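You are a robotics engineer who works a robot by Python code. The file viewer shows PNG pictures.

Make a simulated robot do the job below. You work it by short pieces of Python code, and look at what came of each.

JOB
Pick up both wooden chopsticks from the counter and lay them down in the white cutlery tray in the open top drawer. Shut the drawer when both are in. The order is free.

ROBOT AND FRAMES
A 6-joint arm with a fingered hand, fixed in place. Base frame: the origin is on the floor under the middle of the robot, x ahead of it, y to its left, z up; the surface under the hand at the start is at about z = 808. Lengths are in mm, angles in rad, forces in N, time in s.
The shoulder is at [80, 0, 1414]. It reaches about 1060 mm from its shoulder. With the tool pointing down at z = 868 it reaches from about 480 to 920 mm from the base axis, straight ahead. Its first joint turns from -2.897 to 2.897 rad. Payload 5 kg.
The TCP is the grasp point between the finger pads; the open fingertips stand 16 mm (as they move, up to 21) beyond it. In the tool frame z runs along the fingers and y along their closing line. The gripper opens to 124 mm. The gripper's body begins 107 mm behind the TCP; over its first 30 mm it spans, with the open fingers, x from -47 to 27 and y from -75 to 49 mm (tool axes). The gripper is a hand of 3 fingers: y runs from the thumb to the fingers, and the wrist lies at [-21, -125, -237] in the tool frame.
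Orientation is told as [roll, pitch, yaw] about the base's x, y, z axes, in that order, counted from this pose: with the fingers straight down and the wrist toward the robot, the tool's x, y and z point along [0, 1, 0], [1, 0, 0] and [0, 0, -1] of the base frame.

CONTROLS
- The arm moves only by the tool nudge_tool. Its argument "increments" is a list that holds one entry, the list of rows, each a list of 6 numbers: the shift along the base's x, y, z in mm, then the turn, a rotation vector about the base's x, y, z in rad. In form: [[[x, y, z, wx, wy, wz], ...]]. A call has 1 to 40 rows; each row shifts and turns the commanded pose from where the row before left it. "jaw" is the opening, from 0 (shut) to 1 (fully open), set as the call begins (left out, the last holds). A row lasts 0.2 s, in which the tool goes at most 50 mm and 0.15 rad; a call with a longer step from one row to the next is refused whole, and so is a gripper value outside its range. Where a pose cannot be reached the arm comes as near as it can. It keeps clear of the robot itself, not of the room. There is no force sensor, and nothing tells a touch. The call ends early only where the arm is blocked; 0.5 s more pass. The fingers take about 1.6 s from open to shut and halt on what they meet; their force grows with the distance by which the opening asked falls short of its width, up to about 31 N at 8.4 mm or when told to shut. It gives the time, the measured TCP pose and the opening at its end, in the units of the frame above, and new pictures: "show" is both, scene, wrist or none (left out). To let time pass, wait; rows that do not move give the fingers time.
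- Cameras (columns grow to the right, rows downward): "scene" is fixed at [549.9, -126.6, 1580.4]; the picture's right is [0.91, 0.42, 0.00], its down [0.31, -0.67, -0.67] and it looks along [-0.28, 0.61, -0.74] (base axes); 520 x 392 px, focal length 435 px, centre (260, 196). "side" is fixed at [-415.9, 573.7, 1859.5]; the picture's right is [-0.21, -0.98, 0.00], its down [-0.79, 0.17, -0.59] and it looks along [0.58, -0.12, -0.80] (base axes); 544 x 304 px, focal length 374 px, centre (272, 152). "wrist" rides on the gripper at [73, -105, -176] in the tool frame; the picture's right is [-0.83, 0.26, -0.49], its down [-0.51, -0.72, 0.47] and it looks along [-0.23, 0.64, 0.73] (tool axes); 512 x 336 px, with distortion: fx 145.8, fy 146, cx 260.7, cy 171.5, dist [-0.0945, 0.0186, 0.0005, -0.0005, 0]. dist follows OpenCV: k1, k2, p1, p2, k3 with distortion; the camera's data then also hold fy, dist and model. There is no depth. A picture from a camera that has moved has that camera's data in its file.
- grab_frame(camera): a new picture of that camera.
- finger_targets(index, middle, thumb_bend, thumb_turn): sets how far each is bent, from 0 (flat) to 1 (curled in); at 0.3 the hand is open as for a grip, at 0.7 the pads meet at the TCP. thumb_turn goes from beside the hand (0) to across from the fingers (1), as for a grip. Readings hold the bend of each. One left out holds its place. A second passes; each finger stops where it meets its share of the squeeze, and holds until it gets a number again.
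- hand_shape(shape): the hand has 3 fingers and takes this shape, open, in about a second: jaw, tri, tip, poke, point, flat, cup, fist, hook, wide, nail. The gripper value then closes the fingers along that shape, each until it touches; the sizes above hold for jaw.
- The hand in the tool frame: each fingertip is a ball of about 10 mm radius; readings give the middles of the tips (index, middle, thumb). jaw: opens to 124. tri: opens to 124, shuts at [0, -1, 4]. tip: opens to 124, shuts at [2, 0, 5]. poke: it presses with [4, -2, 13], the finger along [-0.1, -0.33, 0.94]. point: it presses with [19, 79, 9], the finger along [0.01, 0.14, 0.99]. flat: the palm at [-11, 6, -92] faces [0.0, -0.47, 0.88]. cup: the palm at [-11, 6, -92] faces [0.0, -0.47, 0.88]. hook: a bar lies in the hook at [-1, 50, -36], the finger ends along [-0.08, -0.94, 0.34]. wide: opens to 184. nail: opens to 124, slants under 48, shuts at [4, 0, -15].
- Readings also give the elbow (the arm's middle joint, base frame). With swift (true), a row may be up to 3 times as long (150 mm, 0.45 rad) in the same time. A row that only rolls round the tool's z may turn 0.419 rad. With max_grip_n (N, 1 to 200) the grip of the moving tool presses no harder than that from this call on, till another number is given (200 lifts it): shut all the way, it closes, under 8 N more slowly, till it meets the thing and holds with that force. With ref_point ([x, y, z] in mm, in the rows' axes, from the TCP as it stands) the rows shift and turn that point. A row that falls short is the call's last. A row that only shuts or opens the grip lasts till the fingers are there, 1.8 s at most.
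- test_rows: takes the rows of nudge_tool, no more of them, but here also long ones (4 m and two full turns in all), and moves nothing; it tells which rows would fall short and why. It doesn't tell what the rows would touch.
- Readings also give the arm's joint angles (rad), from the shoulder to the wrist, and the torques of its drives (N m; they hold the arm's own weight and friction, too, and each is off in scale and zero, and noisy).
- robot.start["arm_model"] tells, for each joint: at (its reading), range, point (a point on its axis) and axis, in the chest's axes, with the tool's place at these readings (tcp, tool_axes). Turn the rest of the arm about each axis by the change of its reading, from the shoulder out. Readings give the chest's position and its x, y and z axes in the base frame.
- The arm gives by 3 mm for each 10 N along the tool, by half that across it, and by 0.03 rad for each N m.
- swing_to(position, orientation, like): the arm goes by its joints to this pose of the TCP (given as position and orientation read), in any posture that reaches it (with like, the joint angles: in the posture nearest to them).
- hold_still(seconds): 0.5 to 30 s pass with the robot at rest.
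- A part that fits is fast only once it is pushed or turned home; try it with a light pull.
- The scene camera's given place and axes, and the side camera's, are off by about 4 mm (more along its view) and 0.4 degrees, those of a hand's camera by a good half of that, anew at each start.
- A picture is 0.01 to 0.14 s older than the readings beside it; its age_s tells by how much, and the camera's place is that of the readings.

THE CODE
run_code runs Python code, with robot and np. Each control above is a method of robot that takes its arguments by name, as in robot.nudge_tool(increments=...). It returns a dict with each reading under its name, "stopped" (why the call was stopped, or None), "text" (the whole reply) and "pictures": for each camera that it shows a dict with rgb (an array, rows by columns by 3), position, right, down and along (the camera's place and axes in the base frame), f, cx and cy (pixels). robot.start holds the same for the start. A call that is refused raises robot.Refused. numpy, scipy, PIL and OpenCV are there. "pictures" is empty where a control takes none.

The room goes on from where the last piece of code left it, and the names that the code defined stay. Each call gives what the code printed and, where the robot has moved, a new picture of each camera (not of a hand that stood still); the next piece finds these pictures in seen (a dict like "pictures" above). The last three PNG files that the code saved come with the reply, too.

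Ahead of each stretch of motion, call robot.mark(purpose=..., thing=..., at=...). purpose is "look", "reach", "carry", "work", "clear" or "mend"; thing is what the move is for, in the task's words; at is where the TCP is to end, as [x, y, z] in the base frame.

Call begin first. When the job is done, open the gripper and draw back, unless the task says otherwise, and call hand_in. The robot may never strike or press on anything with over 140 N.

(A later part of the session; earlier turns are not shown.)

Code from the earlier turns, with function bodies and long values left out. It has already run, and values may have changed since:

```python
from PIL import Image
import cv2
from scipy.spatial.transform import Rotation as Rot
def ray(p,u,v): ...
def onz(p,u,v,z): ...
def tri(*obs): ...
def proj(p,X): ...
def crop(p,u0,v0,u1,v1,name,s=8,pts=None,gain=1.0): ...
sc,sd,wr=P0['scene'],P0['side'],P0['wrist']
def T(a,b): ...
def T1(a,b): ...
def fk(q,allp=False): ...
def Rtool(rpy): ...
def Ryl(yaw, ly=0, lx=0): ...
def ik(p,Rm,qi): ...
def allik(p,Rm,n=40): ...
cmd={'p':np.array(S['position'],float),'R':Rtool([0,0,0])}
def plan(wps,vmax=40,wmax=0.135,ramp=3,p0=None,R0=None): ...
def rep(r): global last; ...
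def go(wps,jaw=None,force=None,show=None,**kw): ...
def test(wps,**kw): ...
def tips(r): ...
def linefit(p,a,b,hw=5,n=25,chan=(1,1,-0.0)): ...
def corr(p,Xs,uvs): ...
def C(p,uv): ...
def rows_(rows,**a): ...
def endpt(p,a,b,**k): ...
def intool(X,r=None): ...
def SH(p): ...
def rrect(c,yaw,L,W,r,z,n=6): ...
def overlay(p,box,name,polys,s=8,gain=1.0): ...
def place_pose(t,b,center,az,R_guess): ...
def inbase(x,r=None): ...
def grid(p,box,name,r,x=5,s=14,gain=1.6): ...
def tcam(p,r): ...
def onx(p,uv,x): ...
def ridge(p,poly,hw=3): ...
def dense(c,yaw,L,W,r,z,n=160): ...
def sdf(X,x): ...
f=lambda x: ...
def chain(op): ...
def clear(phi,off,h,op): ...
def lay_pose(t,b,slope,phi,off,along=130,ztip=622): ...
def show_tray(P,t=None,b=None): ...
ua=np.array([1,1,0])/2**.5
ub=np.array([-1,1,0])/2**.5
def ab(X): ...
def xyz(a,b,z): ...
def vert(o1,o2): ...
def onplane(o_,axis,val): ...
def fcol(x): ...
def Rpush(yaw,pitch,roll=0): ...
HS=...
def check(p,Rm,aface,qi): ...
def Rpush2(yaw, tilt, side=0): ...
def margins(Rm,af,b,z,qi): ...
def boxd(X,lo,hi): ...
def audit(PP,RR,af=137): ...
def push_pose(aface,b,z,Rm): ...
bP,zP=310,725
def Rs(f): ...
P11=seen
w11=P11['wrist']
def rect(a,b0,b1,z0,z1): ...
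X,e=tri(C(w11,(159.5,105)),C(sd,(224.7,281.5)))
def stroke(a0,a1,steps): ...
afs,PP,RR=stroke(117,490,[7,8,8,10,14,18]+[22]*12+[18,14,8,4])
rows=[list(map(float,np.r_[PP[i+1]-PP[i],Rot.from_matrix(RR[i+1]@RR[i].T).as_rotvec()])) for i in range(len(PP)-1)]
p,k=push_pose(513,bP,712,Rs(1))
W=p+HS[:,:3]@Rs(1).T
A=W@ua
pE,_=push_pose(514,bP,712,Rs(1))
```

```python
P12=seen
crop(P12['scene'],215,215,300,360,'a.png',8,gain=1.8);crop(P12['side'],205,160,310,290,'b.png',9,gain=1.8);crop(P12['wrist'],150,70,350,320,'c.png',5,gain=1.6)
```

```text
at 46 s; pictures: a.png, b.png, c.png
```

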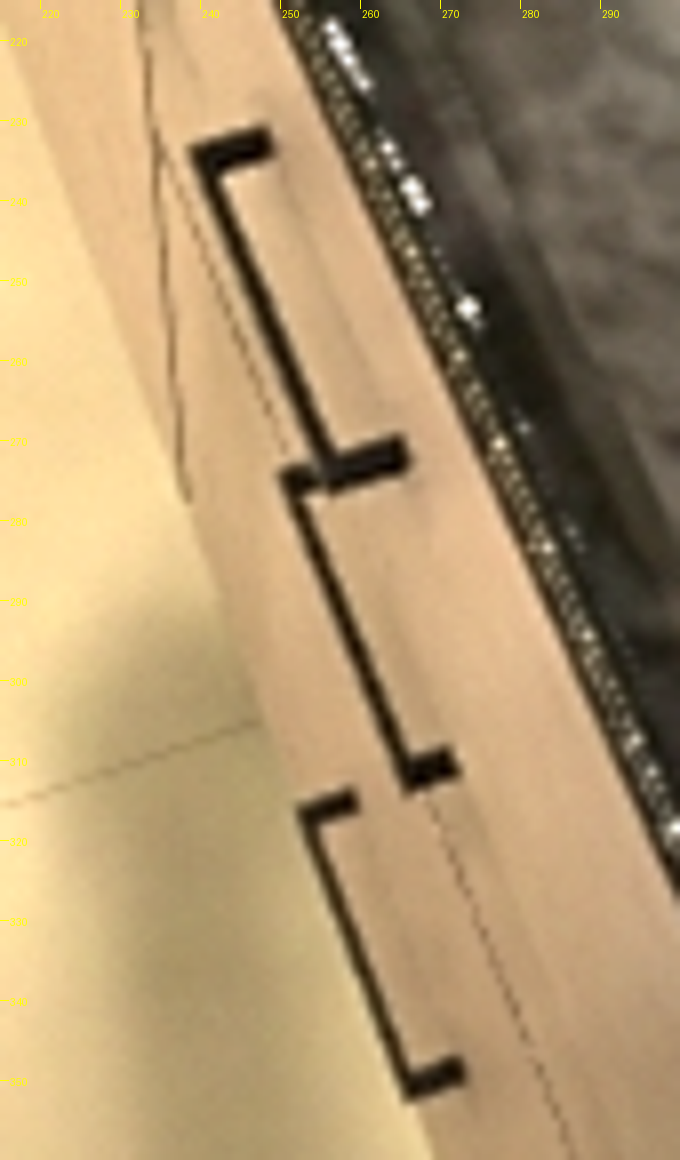

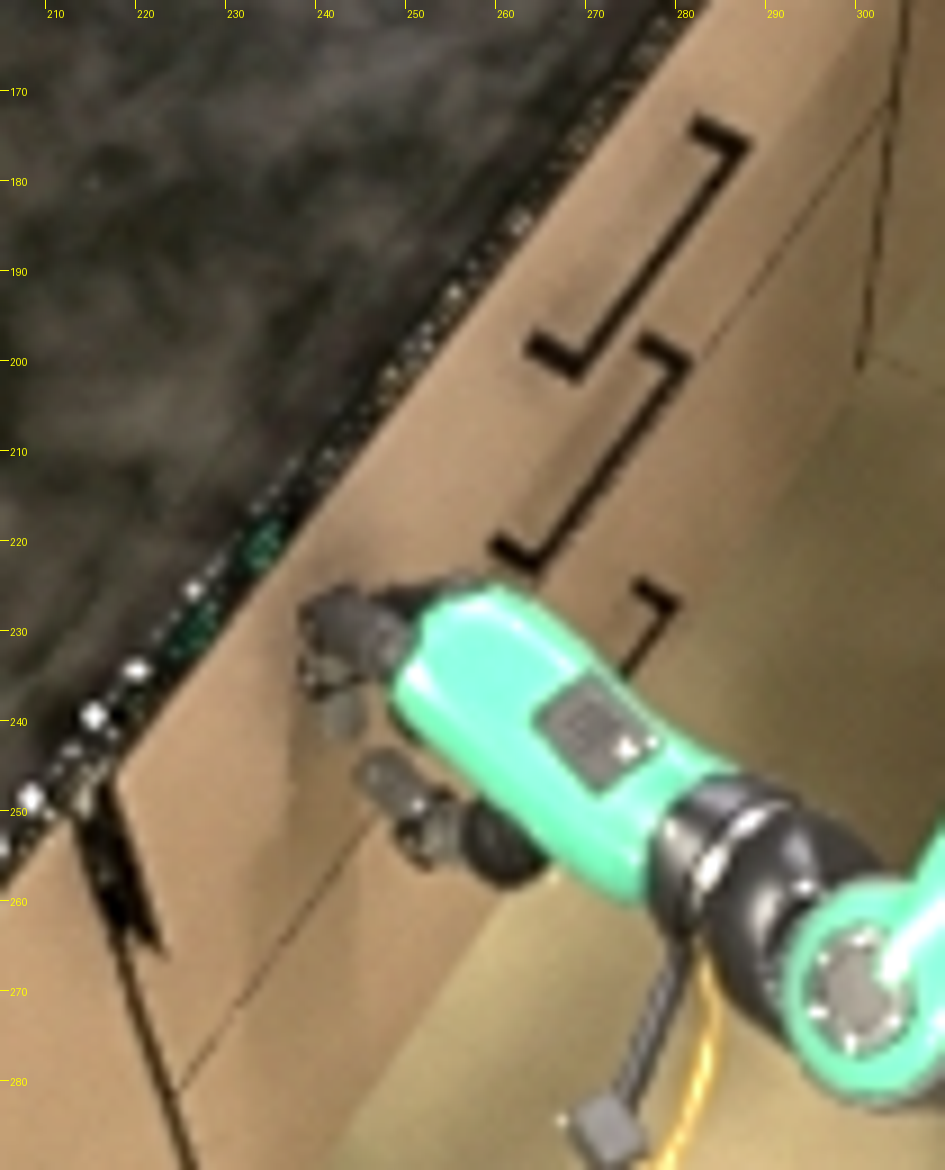

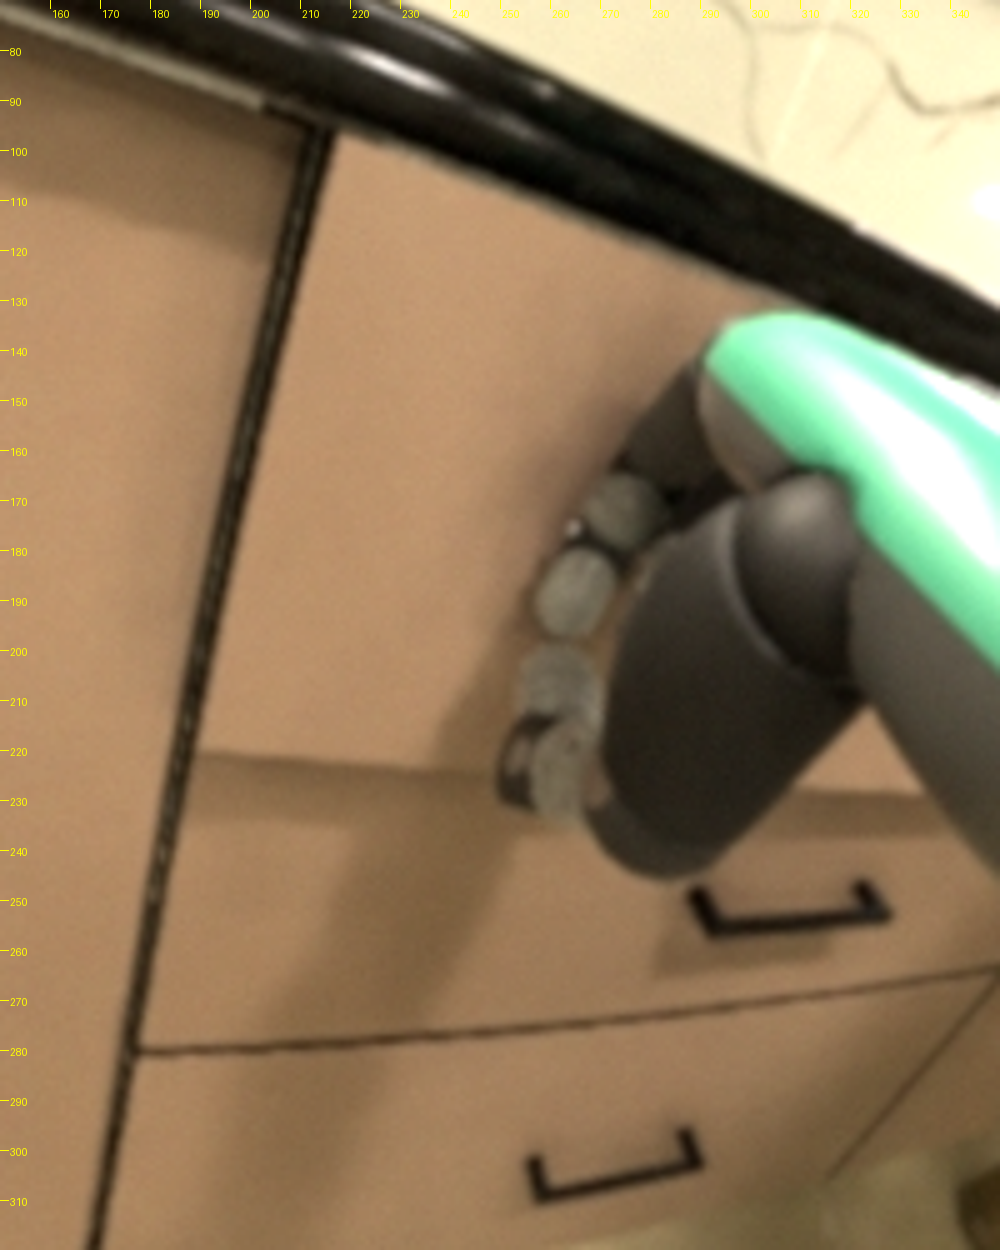

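```python
H={'top L':((238.8,233.3),(269.3,202.3)),'top R':((256,276.6),(288.6,176)),'2 L':((249.7,274),(264.5,224)),'2 R':((265.6,314),(282,200)),'3 R':((265.8,352.6),(280.7,227))}
for k,(a_,b_) in H.items(): X,e=tri(C(sc,a_),C(sd,b_));print(k,ab(X),e)
X,e=tri(C(P12['wrist'],(189.5,220)),C(sd,(223,266)));print('front lower corner',ab(X),e)
print(onplane(C(sd,(223,266)),ub,408),onplane(C(sd,(218.7,263)),ub,408))
```

```text
top L [464.98 164.1  696.79] [1.8, 1.8]
top R [465.22  31.83 694.8 ] [1.0, 1.0]
2 L [488.74 162.57 492.79] [1.3, 1.3]
2 R [488.94  31.06 490.33] [1.7, 1.7]
3 R [489.5   29.99 229.  ] [2.3, 2.3]
front lower corner [495.   410.   583.11] [1.1, 1.1]
[496.51 408.   579.25] [515.2  408.   580.47]
at 46 s; pictures: none, as the robot has not moved
```

```python
r=rows_([[*(ua*s),0,0,0] for s in (6,7,5,4,2,1.5)])
print(ab(np.array(r['position'])),ab(cmd['p']))
```

```text
stopped None t 47.6 pos [117.3, 569.4, 654.8] err [-0.6  -1.49  0.31] rot err deg [ 0.25 -0.28  0.25] w 3.8
 tips [[6.4, 11.7, -13.9], [-13.9, -4.2, -57.2], [3.4, -13.1, -16.0]] bend [0.74, 0.93, 0.52, 1.0] 
 q [-1.899, 0.291, 0.0, 0.642, -1.452, -1.147, 2.393] tau [1.59, 16.7, 1.13, 9.44, -1.38, -1.12, 0.27]
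[485.57 319.68 654.8 ] [487.05 320.31 654.49]
at 48 s; pictures: scene, wrist, side
```

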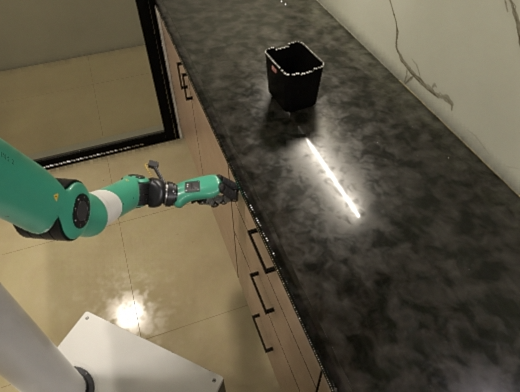

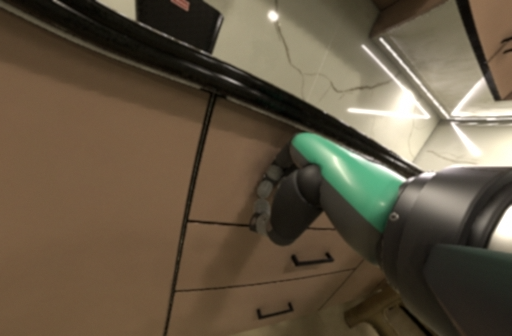

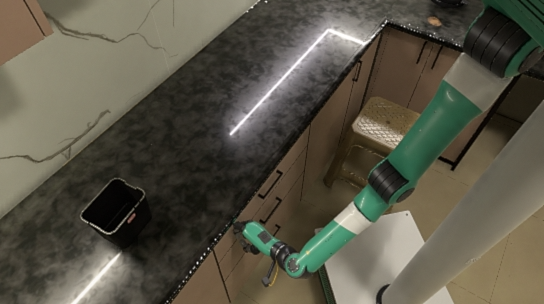

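```python
P13=seen
crop(P13['scene'],215,215,300,360,'a.png',8,gain=1.8);crop(P13['side'],205,160,310,290,'b.png',9,gain=1.8);crop(P13['wrist'],150,70,350,320,'c.png',5,gain=1.6)
```

```text
at 48 s; pictures: a.png, b.png, c.png
```

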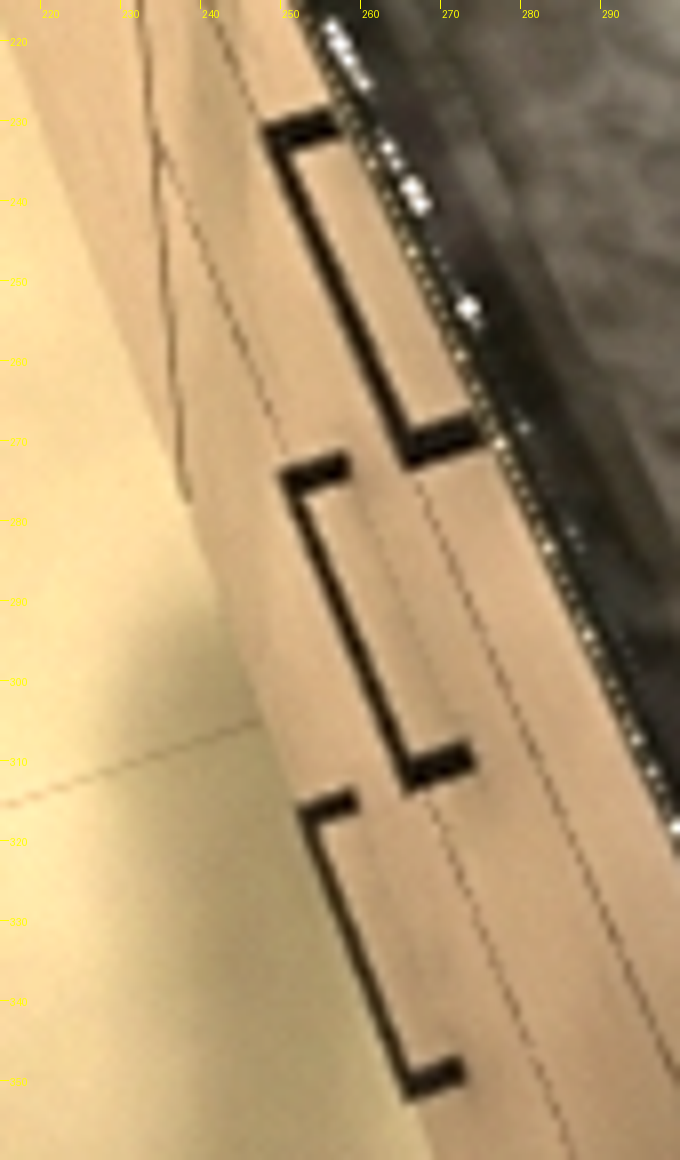

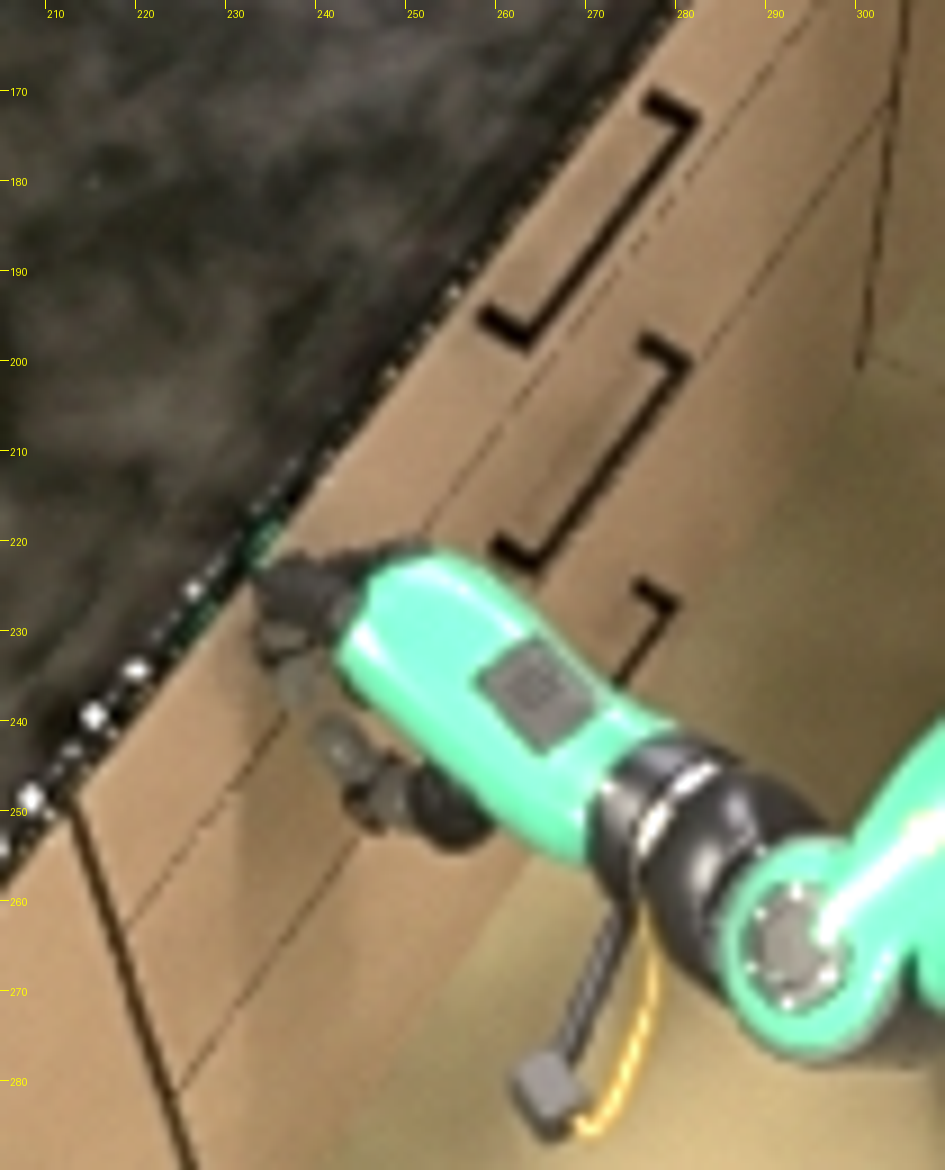

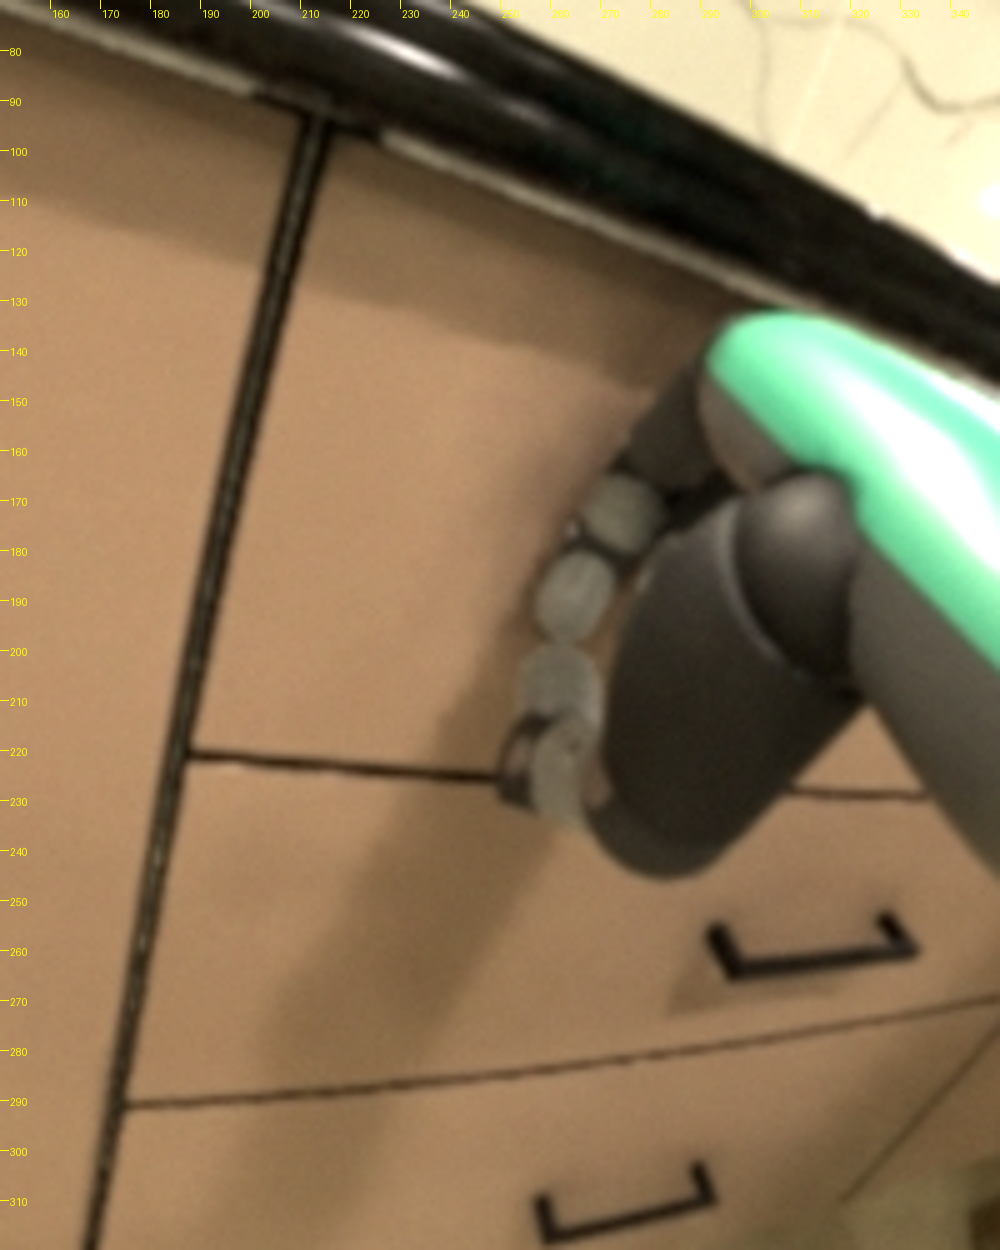

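```python
for k,(a_,b_) in {'top L':((247.6,230.7),(263.8,199.2)),'top R':((265.6,273.7),(283,173))}.items(): X,e=tri(C(sc,a_),C(sd,b_));print(k,ab(X),e)
a0=ab(cmd['p'])
wps=[(xyz(a0[0]-70,a0[1],a0[2]+15),cmd['R']),(xyz(a0[0]-160,a0[1]+5,a0[2]+90),Rpush2(25,15,4))]
rows,PP,RR=plan(wps,vmax=28,wmax=0.1,ramp=1)
t=robot.test_rows(increments=[rows])['text'];print(t);audit(PP,RR,514)
if 'every row is in reach' in t:
    robot.mark(purpose='clear',thing='top drawer',at=[round(float(x)) for x in PP[-1]])
    r=go(wps,jaw=1,vmax=28,wmax=0.1,ramp=1)
```

```text
top L [488.34 164.26 696.7 ] [1.9, 1.9]
top R [489.4   31.71 694.5 ] [0.7, 0.7]
every row is in reach
fingertips at the last pose, as now bent (base frame): [[8.0, 468.0, 763.0], [-4.0, 435.0, 798.0], [-13.0, 455.0, 759.0]]
0 [487. 320. 654.] e 0.0 col 81 cnt 29 pan -2 2 hd 114 sw 40 [-1.9   0.29  0.65 -1.44 -1.14  2.38]
1 [473. 320. 656.] e 0.0 col 79 cnt 36 pan 13 2 hd 114 sw 46 [-1.93  0.26  0.7  -1.42 -1.17  2.36]
2 [446. 320. 661.] e 0.0 col 75 cnt 54 pan 40 2 hd 119 sw 64 [-1.99  0.21  0.8  -1.37 -1.23  2.33]
3 [421. 320. 668.] e 0.0 col 70 cnt 67 pan 65 2 hd 128 sw 84 [-2.04  0.16  0.88 -1.33 -1.29  2.3 ]
4 [398. 321. 678.] e 0.0 col 67 cnt 75 pan 84 2 hd 140 sw 103 [-2.08  0.11  1.05 -1.22 -1.32  2.18]
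5 [376. 322. 693.] e 0.0 col 64 cnt 84 pan 102 2 hd 153 sw 121 [-2.1   0.06  1.2  -1.11 -1.37  2.06]
6 [355. 323. 711.] e 0.0 col 63 cnt 95 pan 118 2 hd 169 sw 140 [-2.12  0.02  1.35 -1.01 -1.43  1.94]
7 [336. 324. 733.] e 0.0 col 61 cnt 107 pan 133 2 hd 187 sw 160 [-2.13 -0.    1.48 -0.92 -1.5   1.84]
8 [327. 325. 744.] e 0.0 col 61 cnt 114 pan 140 2 hd 196 sw 171 [-2.13 -0.01  1.54 -0.88 -1.54  1.8 ]
8 rows
stopped None t 49.7 pos [-0.0, 461.0, 745.4] err [-1.23 -0.29  0.91] rot err deg [ 0.01 -0.21  0.07] w 117.0
 tips [[-0.3, 70.0, 2.8], [-13.9, -4.2, -57.2], [-0.3, -72.2, 1.4]] bend [0.3, 0.93, 0.33, 0.98] 
 q [-2.138, -0.007, 0.0, 1.534, -0.883, -1.541, 1.799] tau [0.82, 11.87, 0.98, 11.67, -1.54, 0.2, 0.25]
at 50 s; pictures: scene, wrist, side
```

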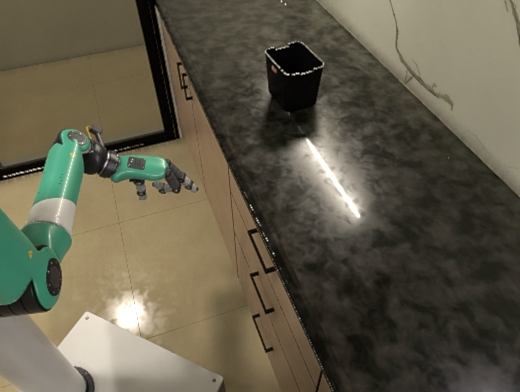

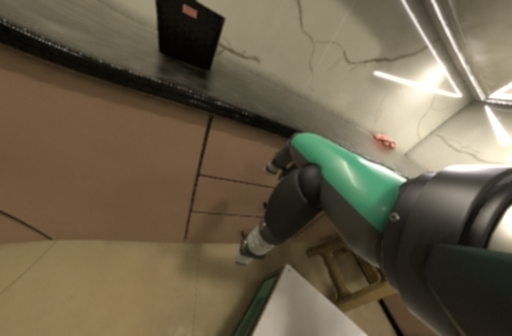

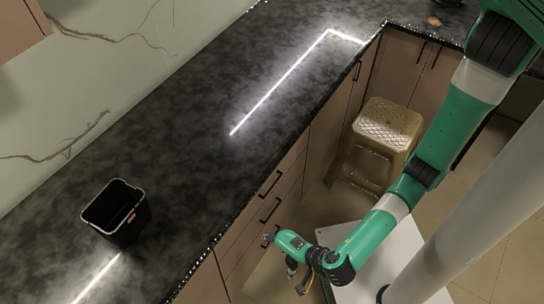

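```python
box=(235,220,285,285)
a=np.hstack([np.array(Image.fromarray(P['scene']['rgb']).crop(box).resize((500,650),Image.BICUBIC)) for P in (P13,seen)])
Image.fromarray(np.clip(a*1.8,0,255).astype(np.uint8)).save('a.png')
g=lambda P:np.float32(P['scene']['rgb'][226:271,243:268].mean(2))
print(cv2.phaseCorrelate(g(P13),g(seen)))
```

```text
((0.5470195435628593, 0.5314591738474661), 0.9700827128092447)
at 50 s; pictures: a.png
```

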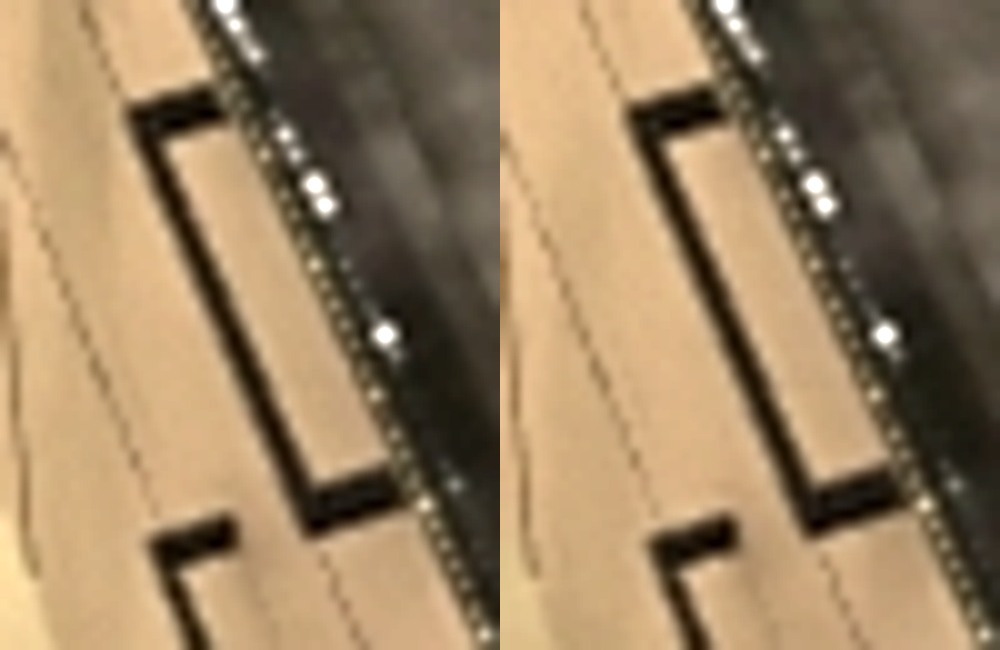

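Request:
hand_in()

```text
Handed in.
```

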